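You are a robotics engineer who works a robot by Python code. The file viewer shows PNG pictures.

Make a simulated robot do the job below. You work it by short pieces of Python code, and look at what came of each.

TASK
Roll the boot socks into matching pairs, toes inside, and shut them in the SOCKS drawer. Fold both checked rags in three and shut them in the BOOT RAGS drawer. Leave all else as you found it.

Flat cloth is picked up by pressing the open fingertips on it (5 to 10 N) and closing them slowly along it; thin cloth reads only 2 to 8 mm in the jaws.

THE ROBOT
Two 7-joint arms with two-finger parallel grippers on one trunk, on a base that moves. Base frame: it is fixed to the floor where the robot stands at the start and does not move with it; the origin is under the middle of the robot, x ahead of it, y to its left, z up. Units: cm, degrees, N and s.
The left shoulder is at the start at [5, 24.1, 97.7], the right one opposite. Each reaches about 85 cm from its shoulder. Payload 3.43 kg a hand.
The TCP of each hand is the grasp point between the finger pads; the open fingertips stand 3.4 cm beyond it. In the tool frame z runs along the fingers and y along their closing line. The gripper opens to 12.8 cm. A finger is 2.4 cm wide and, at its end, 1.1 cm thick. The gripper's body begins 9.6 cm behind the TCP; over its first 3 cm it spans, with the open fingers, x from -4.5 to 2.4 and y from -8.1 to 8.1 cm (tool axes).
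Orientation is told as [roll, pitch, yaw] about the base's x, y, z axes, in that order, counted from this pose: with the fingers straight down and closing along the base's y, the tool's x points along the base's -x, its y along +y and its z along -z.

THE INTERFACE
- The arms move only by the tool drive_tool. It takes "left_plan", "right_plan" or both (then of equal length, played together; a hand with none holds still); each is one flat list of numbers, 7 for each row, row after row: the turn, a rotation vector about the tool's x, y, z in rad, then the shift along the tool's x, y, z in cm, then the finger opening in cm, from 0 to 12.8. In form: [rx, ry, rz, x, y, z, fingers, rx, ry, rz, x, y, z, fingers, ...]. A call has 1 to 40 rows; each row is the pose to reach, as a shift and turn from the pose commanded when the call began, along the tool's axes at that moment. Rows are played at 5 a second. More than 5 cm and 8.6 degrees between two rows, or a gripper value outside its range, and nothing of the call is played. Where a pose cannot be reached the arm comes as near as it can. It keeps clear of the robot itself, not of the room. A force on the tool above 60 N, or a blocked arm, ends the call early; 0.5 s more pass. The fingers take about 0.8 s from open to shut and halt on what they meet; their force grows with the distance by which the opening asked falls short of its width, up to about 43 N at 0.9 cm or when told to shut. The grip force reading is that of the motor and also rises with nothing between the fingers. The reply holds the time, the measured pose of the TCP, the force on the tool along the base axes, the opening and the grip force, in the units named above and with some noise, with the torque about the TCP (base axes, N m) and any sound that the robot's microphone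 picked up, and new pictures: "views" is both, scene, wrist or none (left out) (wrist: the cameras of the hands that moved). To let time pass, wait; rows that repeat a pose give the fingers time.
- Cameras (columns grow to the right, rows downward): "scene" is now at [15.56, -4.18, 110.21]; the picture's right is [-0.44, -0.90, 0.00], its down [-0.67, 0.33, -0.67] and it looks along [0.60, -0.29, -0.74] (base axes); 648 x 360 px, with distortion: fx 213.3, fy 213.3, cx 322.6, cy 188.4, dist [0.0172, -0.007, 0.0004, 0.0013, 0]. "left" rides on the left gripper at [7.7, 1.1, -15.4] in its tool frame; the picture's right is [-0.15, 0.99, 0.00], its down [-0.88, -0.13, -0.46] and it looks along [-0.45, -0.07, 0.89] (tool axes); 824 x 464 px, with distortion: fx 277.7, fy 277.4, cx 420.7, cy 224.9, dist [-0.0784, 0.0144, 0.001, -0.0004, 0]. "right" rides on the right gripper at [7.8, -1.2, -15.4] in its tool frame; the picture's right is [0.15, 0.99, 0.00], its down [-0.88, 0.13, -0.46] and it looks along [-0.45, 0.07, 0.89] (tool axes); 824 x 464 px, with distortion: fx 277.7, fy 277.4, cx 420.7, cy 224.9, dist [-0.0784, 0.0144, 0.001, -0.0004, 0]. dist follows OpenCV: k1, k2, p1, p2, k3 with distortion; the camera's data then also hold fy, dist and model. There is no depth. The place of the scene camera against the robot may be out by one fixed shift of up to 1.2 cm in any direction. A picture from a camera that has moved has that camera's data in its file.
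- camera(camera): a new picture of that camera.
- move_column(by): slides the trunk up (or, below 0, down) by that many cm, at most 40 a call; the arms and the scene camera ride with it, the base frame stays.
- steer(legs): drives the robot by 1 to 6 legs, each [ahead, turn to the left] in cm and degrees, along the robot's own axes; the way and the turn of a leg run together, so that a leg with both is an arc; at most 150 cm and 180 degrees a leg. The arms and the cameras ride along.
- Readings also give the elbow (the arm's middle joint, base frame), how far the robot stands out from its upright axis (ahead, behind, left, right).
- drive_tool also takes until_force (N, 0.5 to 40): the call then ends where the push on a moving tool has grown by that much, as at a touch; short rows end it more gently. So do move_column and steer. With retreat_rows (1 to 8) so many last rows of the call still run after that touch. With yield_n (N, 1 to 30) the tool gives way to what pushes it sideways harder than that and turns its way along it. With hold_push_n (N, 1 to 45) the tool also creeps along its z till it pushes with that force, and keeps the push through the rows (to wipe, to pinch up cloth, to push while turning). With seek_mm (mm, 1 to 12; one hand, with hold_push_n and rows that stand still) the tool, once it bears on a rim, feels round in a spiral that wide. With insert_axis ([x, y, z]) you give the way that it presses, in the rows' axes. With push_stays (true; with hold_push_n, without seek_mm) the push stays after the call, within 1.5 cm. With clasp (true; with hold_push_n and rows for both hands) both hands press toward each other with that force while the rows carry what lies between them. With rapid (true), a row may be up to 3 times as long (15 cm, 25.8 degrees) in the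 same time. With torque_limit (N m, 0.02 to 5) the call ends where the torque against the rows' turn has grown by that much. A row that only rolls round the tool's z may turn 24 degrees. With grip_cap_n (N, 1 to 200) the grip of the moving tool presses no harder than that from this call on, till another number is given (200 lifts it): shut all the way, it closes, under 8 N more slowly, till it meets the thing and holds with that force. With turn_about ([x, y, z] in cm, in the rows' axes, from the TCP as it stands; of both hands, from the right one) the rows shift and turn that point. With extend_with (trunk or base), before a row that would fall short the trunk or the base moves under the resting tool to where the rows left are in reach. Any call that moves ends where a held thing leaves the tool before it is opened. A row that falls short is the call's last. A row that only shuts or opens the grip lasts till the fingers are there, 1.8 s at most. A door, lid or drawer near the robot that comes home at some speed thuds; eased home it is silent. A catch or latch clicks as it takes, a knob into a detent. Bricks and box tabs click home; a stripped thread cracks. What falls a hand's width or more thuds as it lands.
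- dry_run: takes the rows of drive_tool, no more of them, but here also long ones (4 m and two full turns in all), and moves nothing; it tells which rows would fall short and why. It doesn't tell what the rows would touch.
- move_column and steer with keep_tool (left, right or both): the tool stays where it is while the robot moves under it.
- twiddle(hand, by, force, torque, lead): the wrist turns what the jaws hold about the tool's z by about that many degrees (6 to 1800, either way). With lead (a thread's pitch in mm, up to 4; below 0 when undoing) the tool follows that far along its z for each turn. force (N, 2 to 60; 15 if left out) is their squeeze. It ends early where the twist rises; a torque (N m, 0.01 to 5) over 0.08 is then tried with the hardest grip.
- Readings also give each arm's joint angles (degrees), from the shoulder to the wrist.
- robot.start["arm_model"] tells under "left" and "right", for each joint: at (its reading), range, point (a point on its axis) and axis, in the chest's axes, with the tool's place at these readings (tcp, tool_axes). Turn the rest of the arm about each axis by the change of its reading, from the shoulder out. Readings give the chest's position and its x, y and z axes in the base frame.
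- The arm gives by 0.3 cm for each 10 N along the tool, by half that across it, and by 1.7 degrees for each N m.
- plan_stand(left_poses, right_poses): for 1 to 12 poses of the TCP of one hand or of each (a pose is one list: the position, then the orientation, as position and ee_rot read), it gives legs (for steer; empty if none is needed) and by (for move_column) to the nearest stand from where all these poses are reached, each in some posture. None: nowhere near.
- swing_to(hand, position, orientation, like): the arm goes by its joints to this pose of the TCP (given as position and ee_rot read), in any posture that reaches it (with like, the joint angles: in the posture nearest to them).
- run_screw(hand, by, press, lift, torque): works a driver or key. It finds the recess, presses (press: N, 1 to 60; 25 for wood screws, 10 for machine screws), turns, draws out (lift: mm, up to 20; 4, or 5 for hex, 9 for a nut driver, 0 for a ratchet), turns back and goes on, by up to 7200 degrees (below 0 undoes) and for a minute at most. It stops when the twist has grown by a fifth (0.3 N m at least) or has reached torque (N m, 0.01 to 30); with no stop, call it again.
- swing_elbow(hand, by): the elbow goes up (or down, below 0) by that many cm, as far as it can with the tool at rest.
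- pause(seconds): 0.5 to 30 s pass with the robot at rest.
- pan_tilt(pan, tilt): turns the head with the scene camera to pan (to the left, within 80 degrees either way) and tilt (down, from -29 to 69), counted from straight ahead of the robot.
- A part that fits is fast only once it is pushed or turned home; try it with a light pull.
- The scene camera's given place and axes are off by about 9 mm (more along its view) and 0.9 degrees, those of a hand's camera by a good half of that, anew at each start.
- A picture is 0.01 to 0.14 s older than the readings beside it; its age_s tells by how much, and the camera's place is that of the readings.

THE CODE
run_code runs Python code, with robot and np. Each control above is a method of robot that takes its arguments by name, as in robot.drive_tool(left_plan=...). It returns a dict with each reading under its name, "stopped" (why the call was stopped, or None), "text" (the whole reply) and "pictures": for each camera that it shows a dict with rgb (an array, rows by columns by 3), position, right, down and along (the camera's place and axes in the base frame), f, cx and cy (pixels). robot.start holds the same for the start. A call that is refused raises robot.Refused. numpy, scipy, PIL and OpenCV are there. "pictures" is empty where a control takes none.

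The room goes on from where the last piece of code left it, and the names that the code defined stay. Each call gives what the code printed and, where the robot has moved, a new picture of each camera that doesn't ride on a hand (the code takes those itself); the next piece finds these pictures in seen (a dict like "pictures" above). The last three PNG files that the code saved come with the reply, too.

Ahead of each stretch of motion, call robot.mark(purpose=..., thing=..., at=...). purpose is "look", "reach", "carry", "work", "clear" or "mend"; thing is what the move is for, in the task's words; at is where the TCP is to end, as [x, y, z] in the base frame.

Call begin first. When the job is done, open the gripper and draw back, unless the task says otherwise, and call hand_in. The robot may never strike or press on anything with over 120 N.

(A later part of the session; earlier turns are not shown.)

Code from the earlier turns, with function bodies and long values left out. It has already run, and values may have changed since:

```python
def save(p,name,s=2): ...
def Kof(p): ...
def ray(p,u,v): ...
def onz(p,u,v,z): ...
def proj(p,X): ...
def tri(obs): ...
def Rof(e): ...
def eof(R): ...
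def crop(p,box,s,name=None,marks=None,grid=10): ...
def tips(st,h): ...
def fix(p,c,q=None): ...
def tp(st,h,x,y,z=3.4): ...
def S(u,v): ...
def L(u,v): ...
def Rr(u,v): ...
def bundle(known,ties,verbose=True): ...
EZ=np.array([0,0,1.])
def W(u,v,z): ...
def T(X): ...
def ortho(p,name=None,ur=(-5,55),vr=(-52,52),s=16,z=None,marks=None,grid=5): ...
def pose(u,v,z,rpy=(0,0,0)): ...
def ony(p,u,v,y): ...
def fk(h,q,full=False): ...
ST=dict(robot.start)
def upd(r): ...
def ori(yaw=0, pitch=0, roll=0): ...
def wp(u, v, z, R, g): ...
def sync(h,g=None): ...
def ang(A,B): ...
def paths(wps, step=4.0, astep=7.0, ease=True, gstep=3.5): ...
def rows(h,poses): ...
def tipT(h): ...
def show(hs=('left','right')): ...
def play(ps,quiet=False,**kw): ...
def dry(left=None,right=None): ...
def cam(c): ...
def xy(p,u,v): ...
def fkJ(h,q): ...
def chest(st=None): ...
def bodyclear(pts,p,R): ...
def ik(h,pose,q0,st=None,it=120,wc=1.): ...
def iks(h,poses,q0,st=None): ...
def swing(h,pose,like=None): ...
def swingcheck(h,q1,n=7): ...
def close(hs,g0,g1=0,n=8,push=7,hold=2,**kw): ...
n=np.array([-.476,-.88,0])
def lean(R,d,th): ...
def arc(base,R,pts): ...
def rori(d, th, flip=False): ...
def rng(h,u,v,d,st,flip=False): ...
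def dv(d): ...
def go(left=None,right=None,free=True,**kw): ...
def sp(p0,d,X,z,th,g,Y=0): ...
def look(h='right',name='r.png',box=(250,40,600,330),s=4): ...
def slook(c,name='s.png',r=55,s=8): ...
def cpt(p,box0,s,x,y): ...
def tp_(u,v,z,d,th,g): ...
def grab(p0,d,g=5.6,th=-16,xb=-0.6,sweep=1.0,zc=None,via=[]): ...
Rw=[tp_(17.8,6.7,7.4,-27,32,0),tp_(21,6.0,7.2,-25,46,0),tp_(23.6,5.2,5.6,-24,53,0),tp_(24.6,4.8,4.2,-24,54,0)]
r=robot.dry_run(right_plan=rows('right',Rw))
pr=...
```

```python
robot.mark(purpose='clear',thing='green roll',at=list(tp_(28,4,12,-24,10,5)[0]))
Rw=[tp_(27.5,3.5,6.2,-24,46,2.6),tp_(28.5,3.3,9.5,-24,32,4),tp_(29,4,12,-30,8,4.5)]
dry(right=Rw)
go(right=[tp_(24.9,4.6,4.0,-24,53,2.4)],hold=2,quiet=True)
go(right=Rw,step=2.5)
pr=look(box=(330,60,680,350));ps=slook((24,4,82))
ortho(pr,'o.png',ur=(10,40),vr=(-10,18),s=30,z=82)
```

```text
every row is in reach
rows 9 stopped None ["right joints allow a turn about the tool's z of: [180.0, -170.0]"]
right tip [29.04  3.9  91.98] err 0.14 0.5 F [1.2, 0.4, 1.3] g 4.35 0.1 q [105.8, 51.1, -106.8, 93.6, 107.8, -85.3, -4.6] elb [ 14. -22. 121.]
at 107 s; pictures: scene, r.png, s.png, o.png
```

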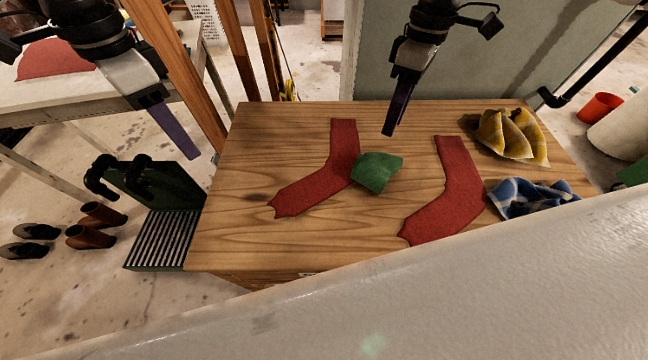

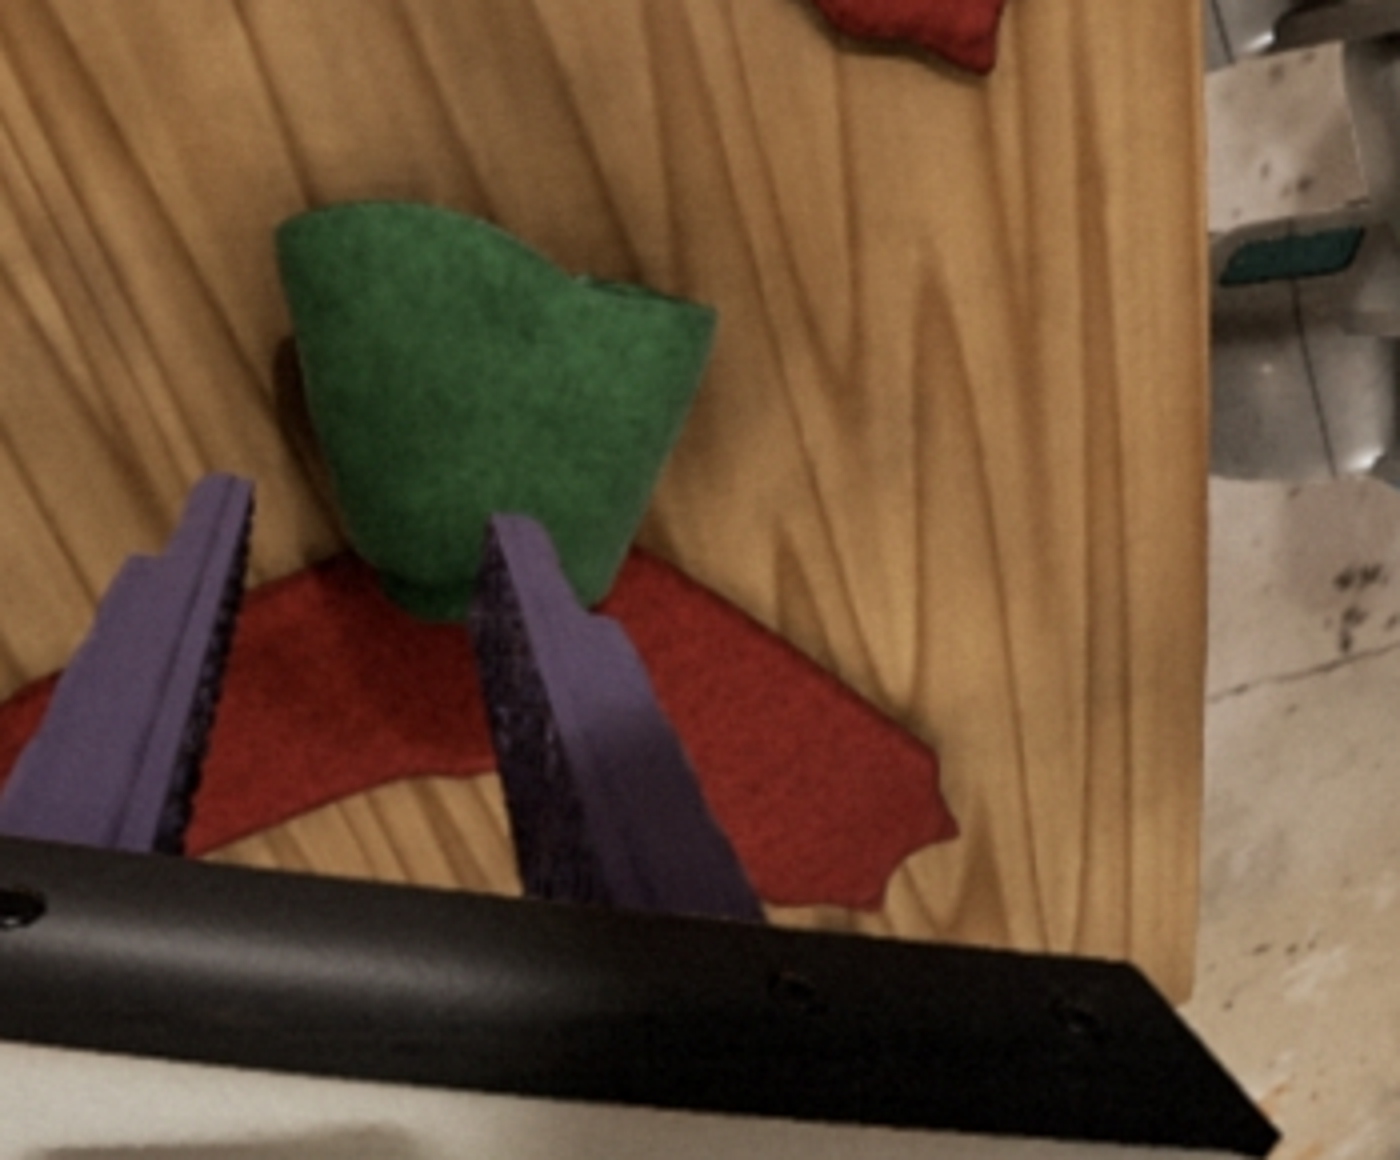

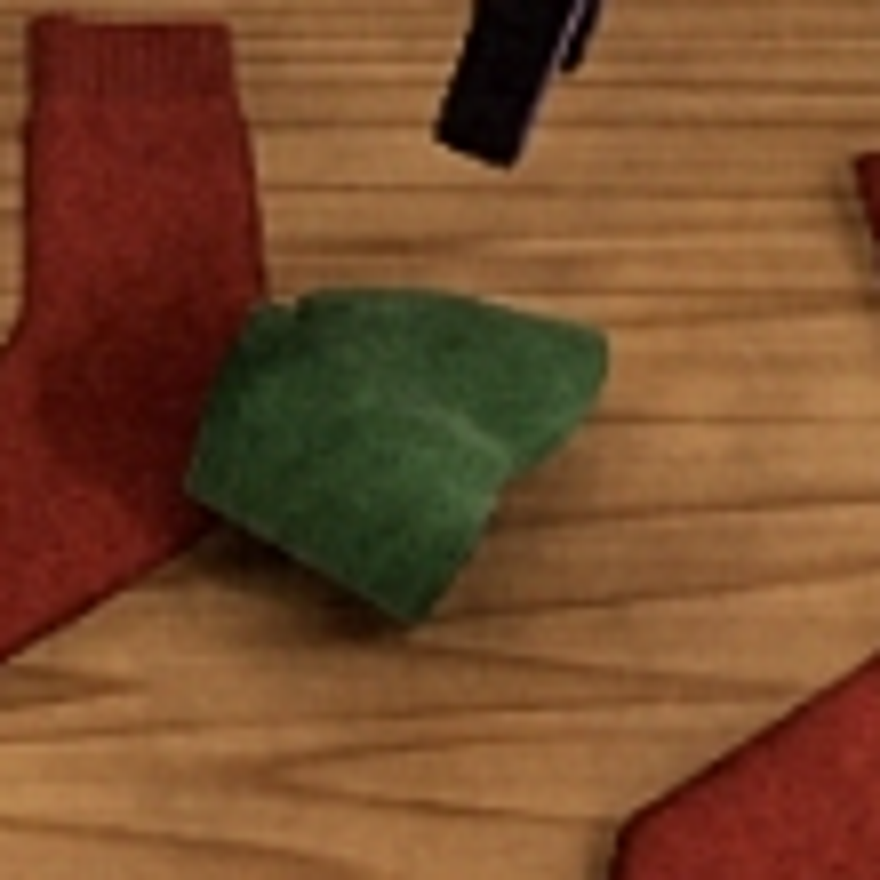

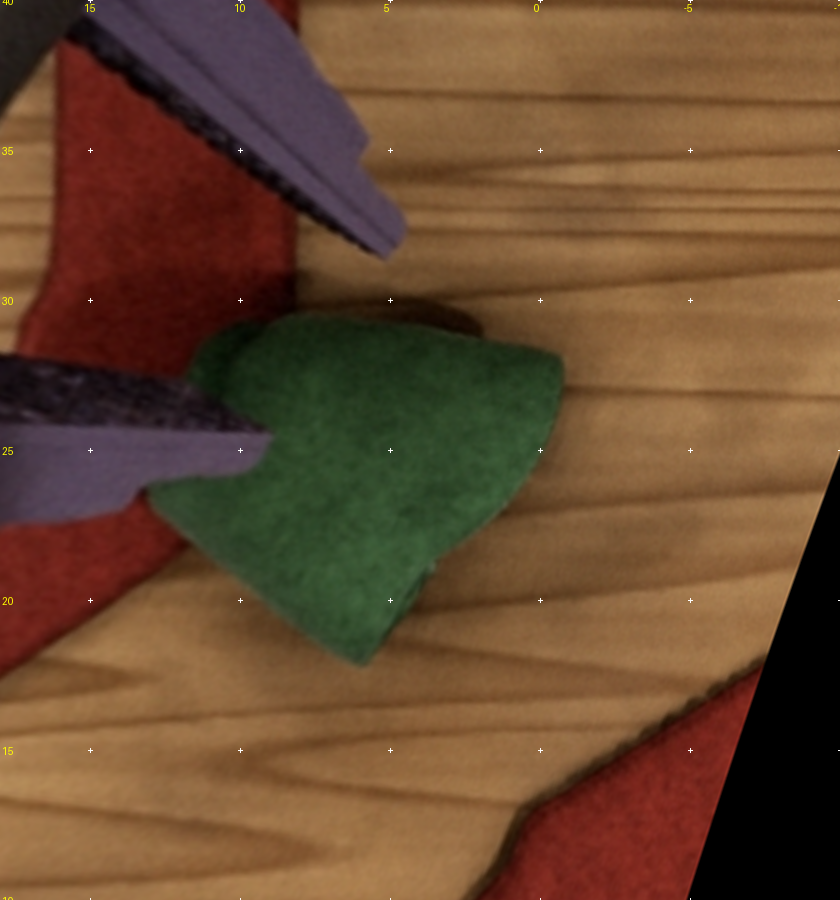

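```python
RL=ori(-57,20);R2=ori(0,12)
gl=np.array([18.3,23.4]);gr=np.array([38.2,12.7]);sh=np.array([-7.9,-30.4])
st=(-22.9,16.8,-7,115.7)
iks('left',[wp(*(gl+sh+3*n[:2]),88,lean(RL,n,22),0),wp(*(gl+sh),81,lean(RL,n,3),0)],[85,-5,-95,85,85,-80,20],st)
iks('right',[wp(*(gr+sh+3*n[:2]),88,lean(R2,n,22),0),wp(*(gr+sh),81,R2,0)],[85,50,-95,95,70,-70,50],st)
Lw=[wp(*gl,85,RL,4.4)];Rw=[wp(*gr,85,R2,4.4)]
dry(left=Lw,right=Rw)
robot.mark(purpose='reach',thing='left red sock',at=list(wp(*gl,80.6,RL,4.4)[0]))
go(left=Lw,right=Rw)
ortho(cam('left'),'l.png',ur=(5,32),vr=(10,40),s=24,z=80.5,marks=[gl]);ortho(cam('right'),'r.png',ur=(22,50),vr=(0,26),s=24,z=80.5,marks=[gr])
```

```text
left [ 73.   2. -86. 102.  62. -63.  54.] err 0.0 0.0 body 10.3 elb [ 14.  35. 107.]
left [ 72.  -7. -92.  94.  57. -76.  53.] err 0.0 0.0 body 8.2 elb [ 13.  31. 106.]
right [  97.   36. -106.   81.   82.  -90.   36.] err 0.0 0.0 body 18.5 elb [  3. -27. 119.]
right [ 76.  47. -84.  86.  74. -75.  33.] err 0.0 0.0 body 20.8 elb [ -2. -32. 110.]
every row is in reach
rows 11 stopped None ["left joints allow a turn about the tool's z of: [180.0, -160.0]", "right joints allow a turn about the tool's z of: [100.0, -240.0]"]
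left tip [18.29 23.43 84.92] err 0.09 0.3 F [1.2, -1.5, 1.3] g 4.56 0.1 q [84.2, 22.1, -93.6, 107.3, 78.0, -66.7, 14.8] elb [  1.  59. 113.]
right tip [38.25 12.74 84.93] err 0.1 0.3 F [-1.0, -1.3, 0.2] g 4.35 0.0 q [100.9, 31.5, -114.7, 84.0, 89.8, -67.6, 68.2] elb [ 18. -12. 120.]
at 110 s; pictures: scene, l.png, r.png
```

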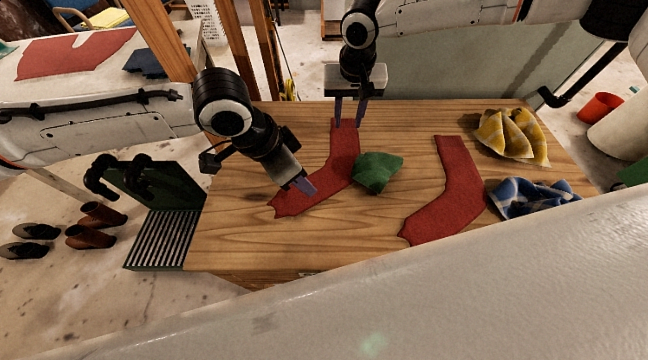

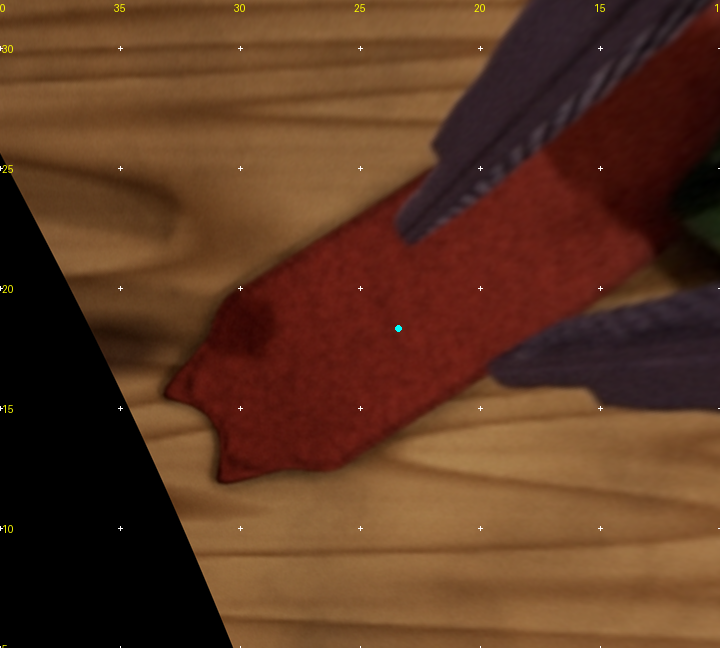

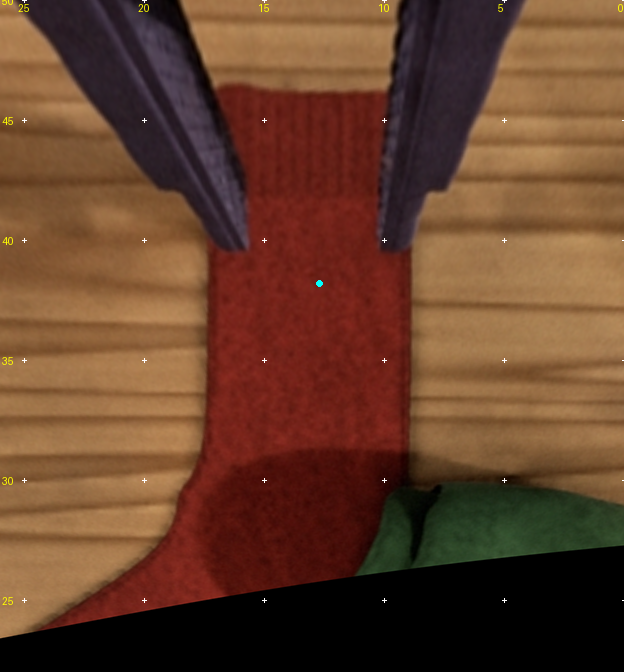

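```python
go(left=[wp(*gl,80.75,RL,4.4)],right=[wp(*gr,80.6,R2,4.4)],step=1.5,quiet=True)
close(['left','right'],4.4,n=7,hold=3)
if min(ST['left_grip_width'],ST['right_grip_width'])>.15:
    robot.mark(purpose='carry',thing='red sock onto its mate',at=list(wp(*(gl+sh),81.3,RL,0)[0]))
    o1=np.array([1.2,3.0])
    go(left=[wp(*(gl+o1*.8),82.5,RL,0),wp(*(gl+o1),89,lean(RL,n,6),0),wp(*(gl),97,lean(RL,n,12),0)],right=[wp(*(gr+o1*.8),82.3,R2,0),wp(*(gr+o1),88.8,lean(R2,n,6),0),wp(*(gr),96.8,lean(R2,n,12),0)],step=2.5)
    ps=cam('scene');crop(ps,(200,40,480,260),5,'s.png',grid=0)
    save(cam('right'),'r.png',1)
```

```text
rows 11 stopped None ["left joints allow a turn about the tool's z of: [190.0, -200.0]", "right joints allow a turn about the tool's z of: [100.0, -240.0]"]
left tip [18.49 23.2  80.61] err 0.3 0.5 F [1.2, -0.4, 6.0] g 0.3 40.1 q [79.5, 21.1, -96.3, 104.6, 72.7, -63.4, 14.1] elb [  1.  58. 110.]
right tip [38.37 12.75 80.39] err 0.27 0.3 F [-2.4, 0.2, 9.4] g 0.65 5.2 q [95.1, 30.7, -114.9, 81.6, 86.1, -63.6, 68.5] elb [ 19. -12. 117.]
rows 9 stopped None ["left joints allow a turn about the tool's z of: [170.0, -170.0]", "right joints allow a turn about the tool's z of: [120.0, -230.0]"]
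left tip [18.44 23.48 96.64] err 0.41 0.6 F [3.4, -2.5, 1.3] g 0.3 40.0 q [89.2, 26.8, -80.6, 102.7, 100.3, -72.7, 4.9] elb [ -0.  61. 116.]
right tip [38.28 12.64 96.31] err 0.51 0.3 F [0.1, -1.1, 0.9] g 0.32 43.6 q [107.7, 21.6, -108.4, 68.1, 99.0, -91.5, 57.3] elb [ 18.  -7. 124.]
at 123 s; pictures: scene, s.png, r.png
```

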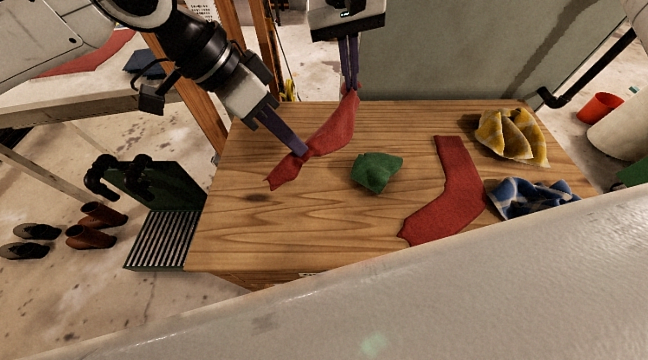

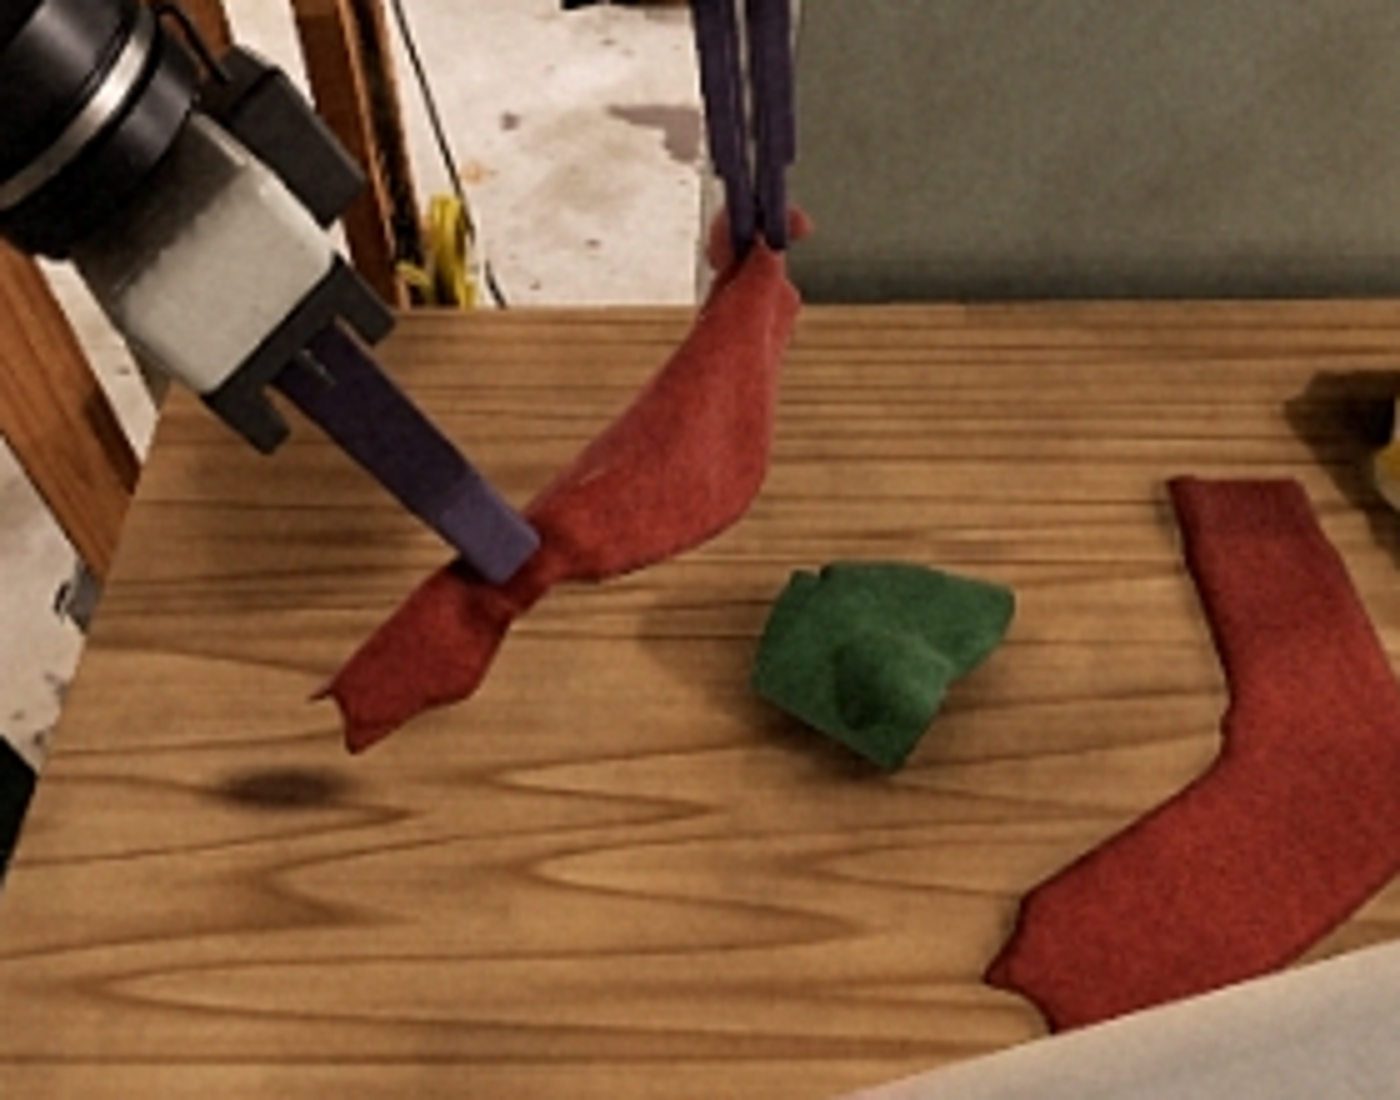

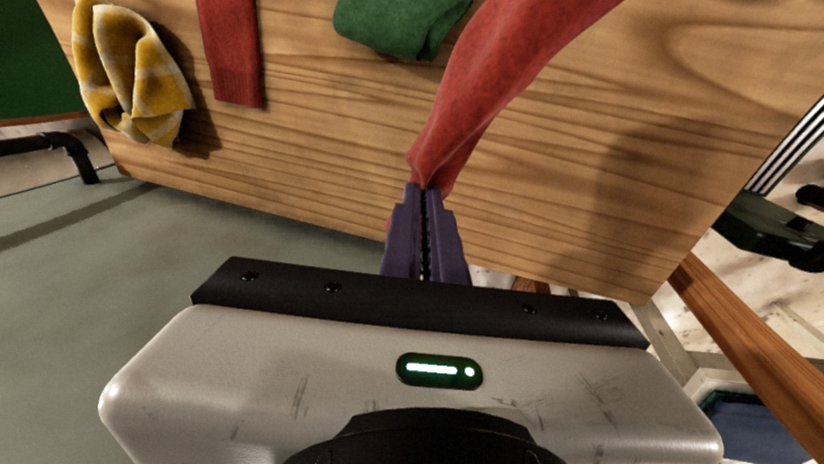

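```python
r=upd(robot.steer(legs=[[0,-22.5]]));print(r['stopped'],ST['robot x, y, heading'],T(ST['chest position']))
for h in('left','right'): sync(h)
show()
def arc2(base,R,pts): return [wp(*(np.array(base)+a*n+b*EZ),lean(R,n,t),0) for a,b,t in pts]
pts=[(3.0,12,20)]
Lw=arc2((*(gl+sh),81.2),RL,pts);Rw=arc2((*(gr+sh),81.1),R2,pts)
r=robot.dry_run(left_plan=rows('left',Lw),right_plan=rows('right',Rw));print(r['text'])
if 'fall short' not in r['text']:
    go(left=Lw,right=Rw,step=2.5)
    ps=cam('scene');save(ps,'s.png',2)
    pr=cam('right');save(pr,'r.png',1)
    ortho(cam('left'),'l.png',ur=(-2,25),vr=(-22,10),s=24,z=80.5)
```

```text
None [30.37, 0.16, -22.9] [-22.93  16.81 115.88]
left tip [17.82  7.2  96.59] err 0.0 0.0 F [1.0, -4.1, 2.7] g 0.3 40.3 q [89.1, 26.8, -80.6, 102.9, 100.2, -72.6, 5.1] elb [ 15.  49. 116.]
right tip [ 32.05 -10.38  96.23] err 0.0 0.0 F [0.4, -1.7, 0.1] g 0.32 42.8 q [107.6, 21.5, -108.4, 68.0, 98.9, -91.5, 57.3] elb [  6. -21. 124.]
every row is in reach
rows 10 stopped None ["left joints allow a turn about the tool's z of: [230.0, -130.0]", "right joints allow a turn about the tool's z of: [130.0, -200.0]"]
left tip [ 8.94 -9.6  93.23] err 0.06 0.2 F [2.1, -2.4, 1.0] g 0.3 40.5 q [87.3, 0.6, -88.2, 102.1, 73.4, -60.9, 58.0] elb [ 16.  35. 114.]
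right tip [ 28.85 -20.35  93.08] err 0.03 0.0 F [-0.4, 0.9, -0.2] g 0.32 42.9 q [107.9, 35.8, -112.8, 81.4, 90.4, -88.4, 33.8] elb [  2. -27. 123.]
at 128 s; pictures: scene, s.png, r.png, l.png
```

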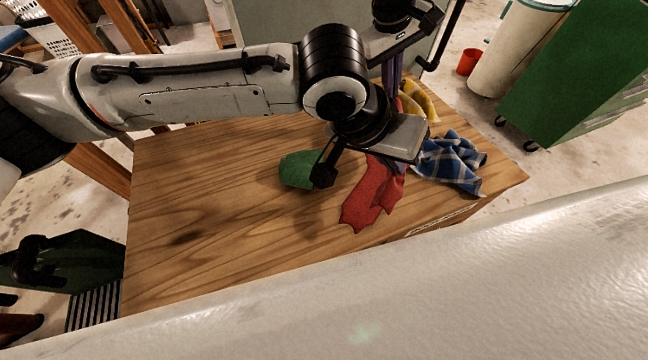

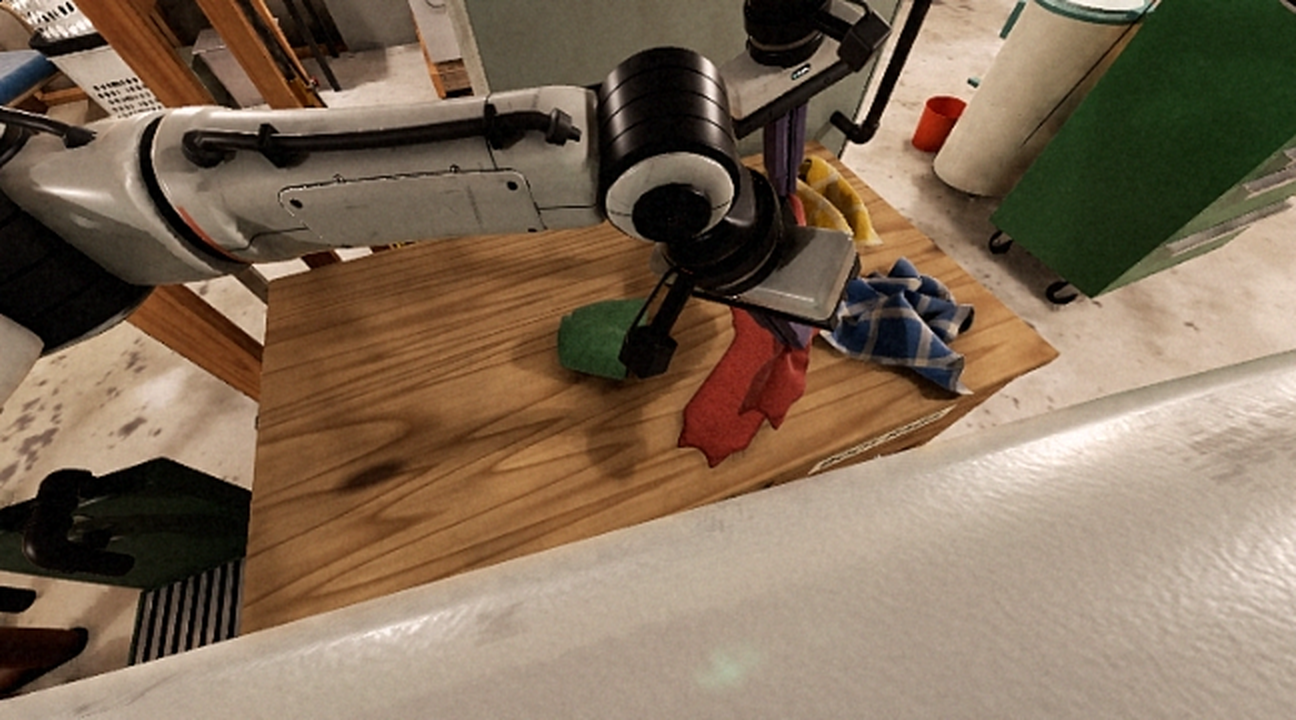

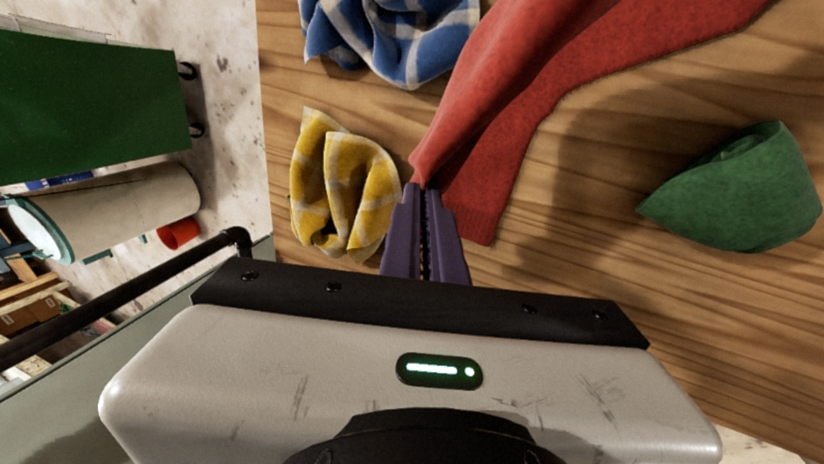

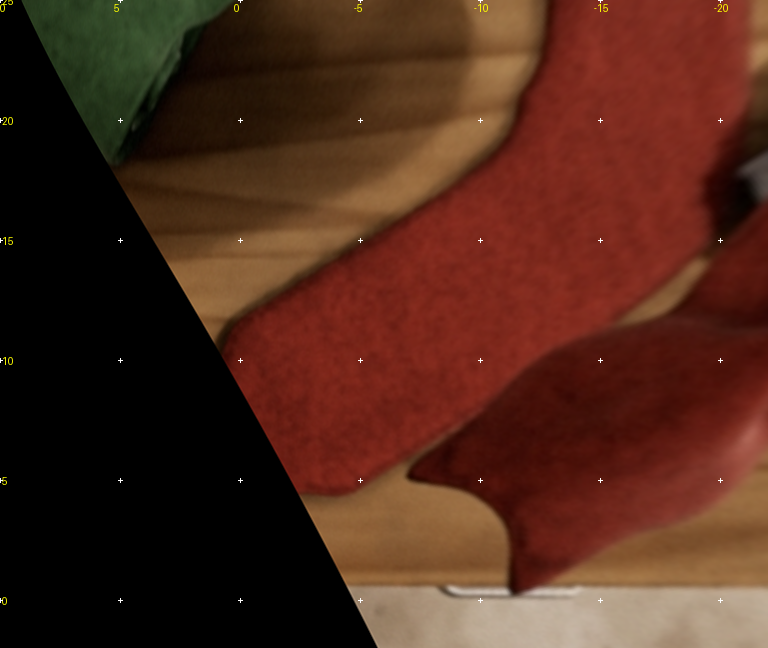

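```python
pl=cam('left')
for a,b in(((740,412),(5.1,-7.1)),((777,429),(0.2,-11.4))):
    uv=proj(pl,W(*b,80.5))[0]
    X_,e=tri([(ps,a[0]/2-.25,a[1]/2-.25),(pl,*uv)]);print(T(X_),e,T(X_)-tipT('left'))
save(pl,'l.png',1)
```

```text
[ 5.   -1.83 89.76] [0.0, 0.0] [-3.93  7.77 -3.47]
[ 2.02 -4.04 90.21] [0.1, 0.1] [-6.91  5.56 -3.02]
at 128 s; pictures: l.png
```

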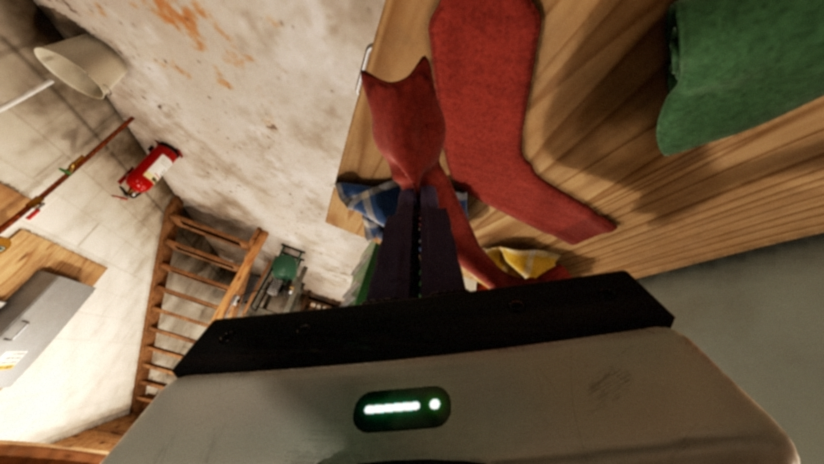

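```python
pts=[(3.0,7.5,22),(1.8,5.2,18),(-1.0,3.4,10),(-0.8,1.5,4),(0,-0.1,1)]
Lw=arc2((*(gl+sh+(0.1,0)),81.1),RL,pts)
ptsR=[(3.0,7.5,22),(2.0,5.2,18),(0.2,3.4,10),(-0.3,1.5,4),(0,-0.1,1)]
Rw=arc2((*(gr+sh+(0.15,0)),80.95),R2,ptsR)
r=robot.dry_run(left_plan=rows('left',Lw),right_plan=rows('right',Rw));print(r['text'])
if 'fall short' not in r['text']:
    go(left=Lw,right=Rw,step=1.5,astep=4)
    ortho(cam('right'),'r.png',ur=(10,42),vr=(-30,-2),s=24,z=81)
    ortho(cam('left'),'l.png',ur=(-2,25),vr=(-22,10),s=24,z=81)
```

```text
every row is in reach
rows 11 stopped None ["left joints allow a turn about the tool's z of: [230.0, -150.0]", "right joints allow a turn about the tool's z of: [130.0, -200.0]"]
left tip [10.45 -7.01 81.01] err 0.05 0.2 F [1.1, -3.7, 2.6] g 0.3 40.5 q [83.7, -9.6, -102.1, 92.1, 66.3, -67.0, 58.4] elb [ 14.  29. 112.]
right tip [ 30.47 -17.7   81.01] err 0.16 0.4 F [1.2, 0.6, 3.1] g 0.3 42.9 q [93.4, 44.5, -110.7, 85.1, 86.1, -62.7, 35.4] elb [ -0. -31. 117.]
at 131 s; pictures: scene, r.png, l.png
```

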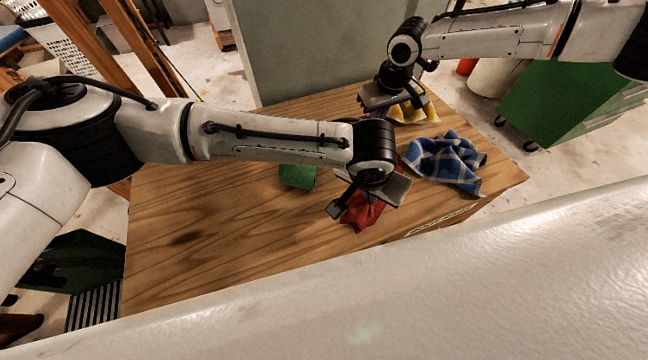

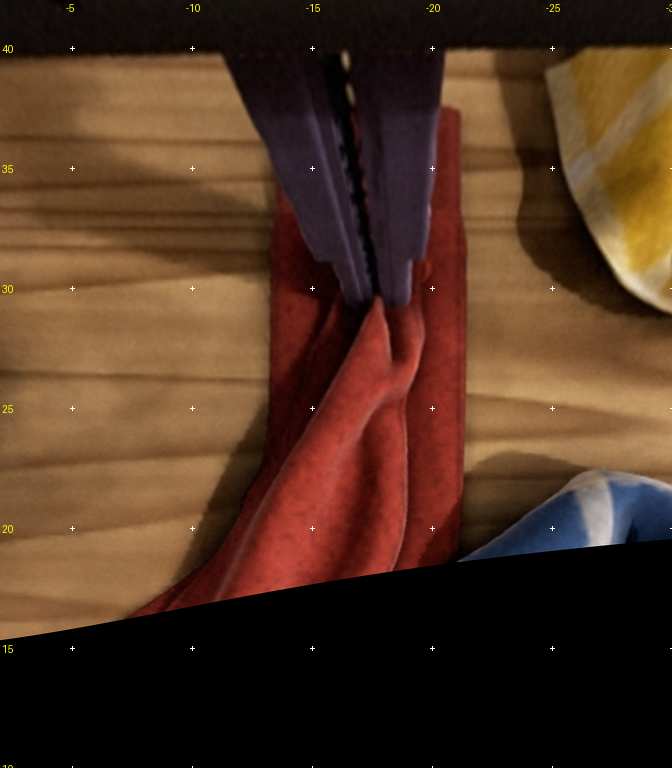

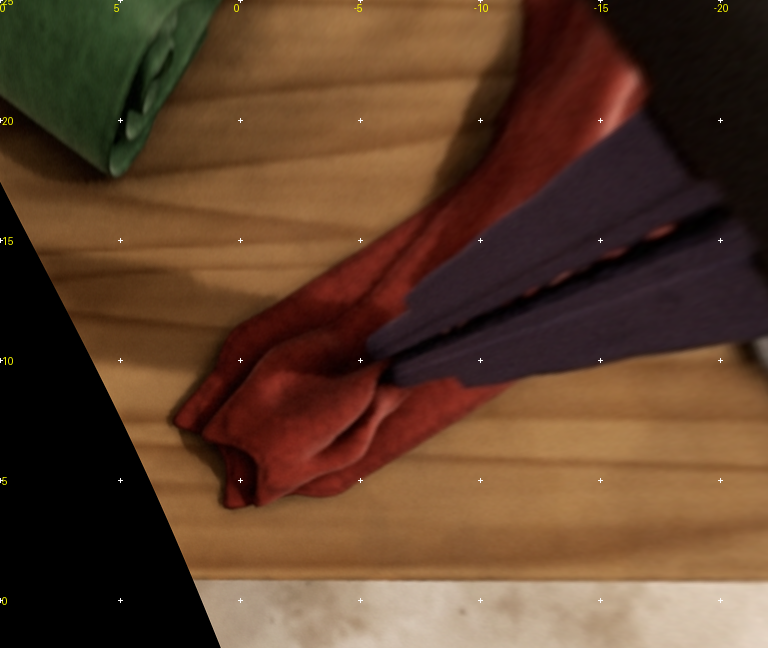

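```python
robot.mark(purpose='clear',thing='red socks',at=list(wp(14,28,96,ori(-45,5),4.6)[0]))
a=gl+sh+(0.1,0);b=gr+sh+(0.15,0)
go(left=[wp(*a,80.85,RL,0),wp(*a,80.85,RL,4.6)],right=[wp(*b,80.7,R2,0),wp(*b,80.7,R2,4.6)],step=.5,gstep=.9,hold=1)
Lw=[wp(*a,86,RL,4.6),wp(12,8,94,ori(-52,12),4.6),wp(14,32,96,ori(-45,5),4.6)]
Rw=[wp(*b,86,R2,4.6),wp(25,-15,93,ori(10,5),4.4),wp(14,-7,92,rori(-62,0),4.2)]
dry(left=Lw,right=Rw)
go(left=Lw,right=Rw)
pr=cam('right');ortho(pr,'o.png',ur=(-2,42),vr=(-26,10),s=24,z=80.8)
ps=cam('scene')
```

```text
rows 9 stopped None ["left joints allow a turn about the tool's z of: [220.0, -140.0]", "right joints allow a turn about the tool's z of: [130.0, -200.0]"]
left tip [10.5  -7.03 80.91] err 0.06 0.3 F [0.5, -3.3, 1.8] g 4.35 0.5 q [83.8, -10.1, -102.3, 91.7, 66.3, -67.4, 58.3] elb [ 14.  29. 112.]
right tip [ 30.4 -17.7  80.6] err 0.1 0.4 F [0.8, 0.6, 2.9] g 4.62 0.1 q [92.7, 44.8, -110.3, 84.6, 86.7, -62.1, 34.7] elb [ -0. -31. 116.]
every row is in reach
rows 14 stopped None ["left joints allow a turn about the tool's z of: [210.0, -130.0]", "right joints allow a turn about the tool's z of: [140.0, -200.0]"]
left tip [13.88 31.97 96.03] err 0.14 0.2 F [-1.1, -2.6, 1.5] g 4.64 0.1 q [98.7, 57.7, -83.8, 131.5, 99.3, -92.9, 36.8] elb [  6.  63. 119.]
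right tip [14.04 -7.1  91.99] err 0.12 0.1 F [1.3, -0.1, -0.8] g 4.35 0.0 q [109.1, 47.8, -106.5, 117.3, 100.5, -82.3, 31.8] elb [ -3. -32. 123.]
at 142 s; pictures: scene, o.png
```

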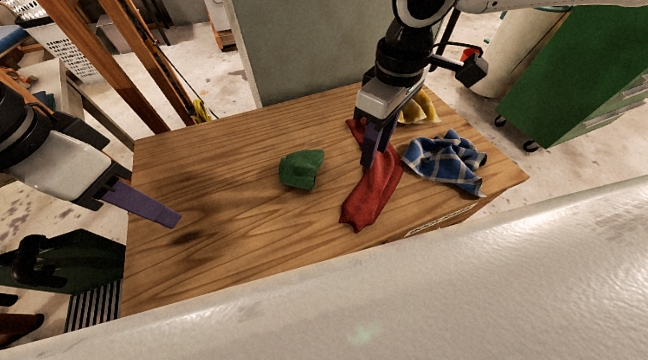

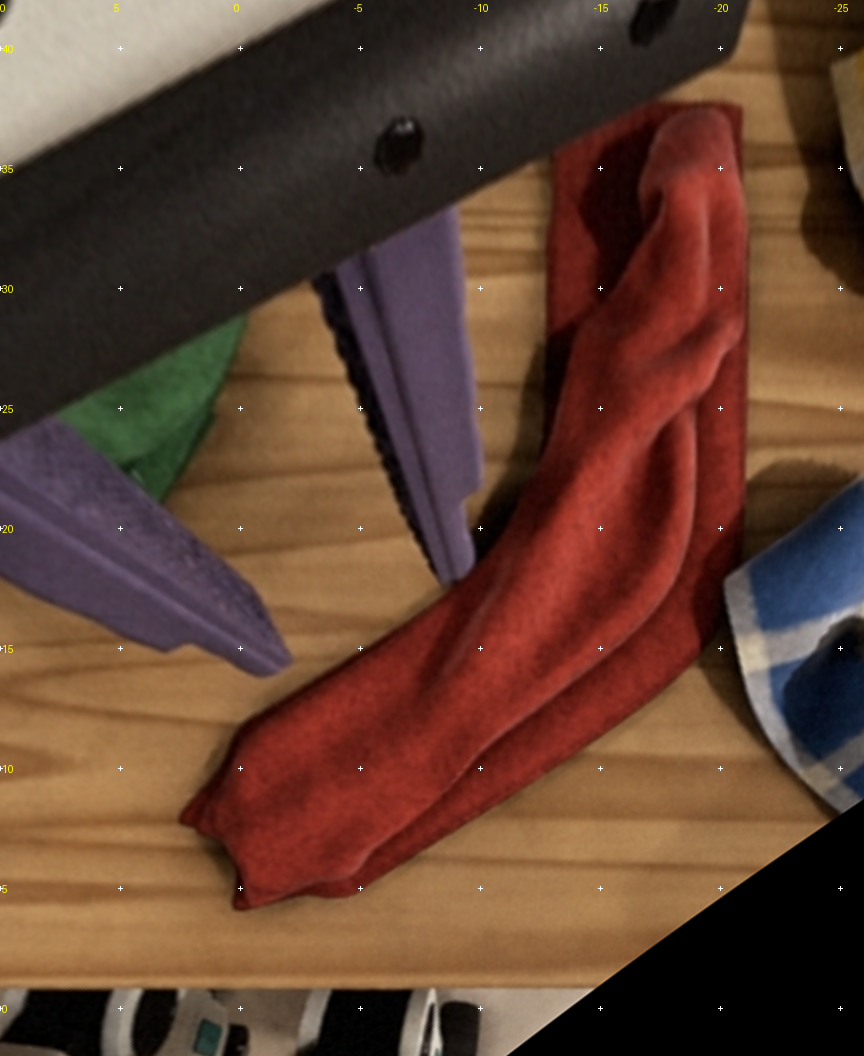

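```python
p0=(7.6,-0.65);d=-57
robot.mark(purpose='reach',thing='toes of the red socks',at=list(sp(p0,d,0,.3,-4,4)[0]))
go(right=[sp(p0,d,0,5,-4,4.2),sp(p0,d,0,.3,-4,4.2)],step=2.5,quiet=True)
close(['right'],4.2,n=7)
look(name='a.png')
Rw=[sp(p0,d,*a,0) for a in[(0.2,2.3,8),(1.8,4.5,25),(4.4,5.2,44),(6.7,4.2,55),(7.8,2.9,58)]]
r=robot.dry_run(right_plan=rows('right',Rw));print(r['text'])
if 'fall short' not in r['text'] and ST['right_grip_width']>.25:
    robot.mark(purpose='work',thing='roll the red socks from the toes',at=list(Rw[-1][0]))
    go(right=Rw,step=1.5,astep=6.5)
    pr=look();ps=slook((12,-7,82))
```

```text
rows 10 stopped None ["right joints allow a turn about the tool's z of: [120.0, -230.0]"]
right tip [ 7.59 -0.61 80.36] err 0.07 0.5 F [0.7, -2.4, 7.2] g 0.38 42.9 q [97.1, 34.1, -115.7, 128.4, 78.6, -72.8, 54.7] elb [  3. -27. 118.]
every row is in reach
rows 13 stopped None ["right joints allow a turn about the tool's z of: [210.0, -150.0]"]
right tip [11.81 -7.24 82.64] err 0.27 0.1 F [0.6, 0.8, 2.0] g 0.38 42.9 q [74.7, 47.9, -101.3, 69.2, 142.3, -90.4, -30.1] elb [ -2. -32. 110.]
at 151 s; pictures: scene, a.png, r.png, s.png
```

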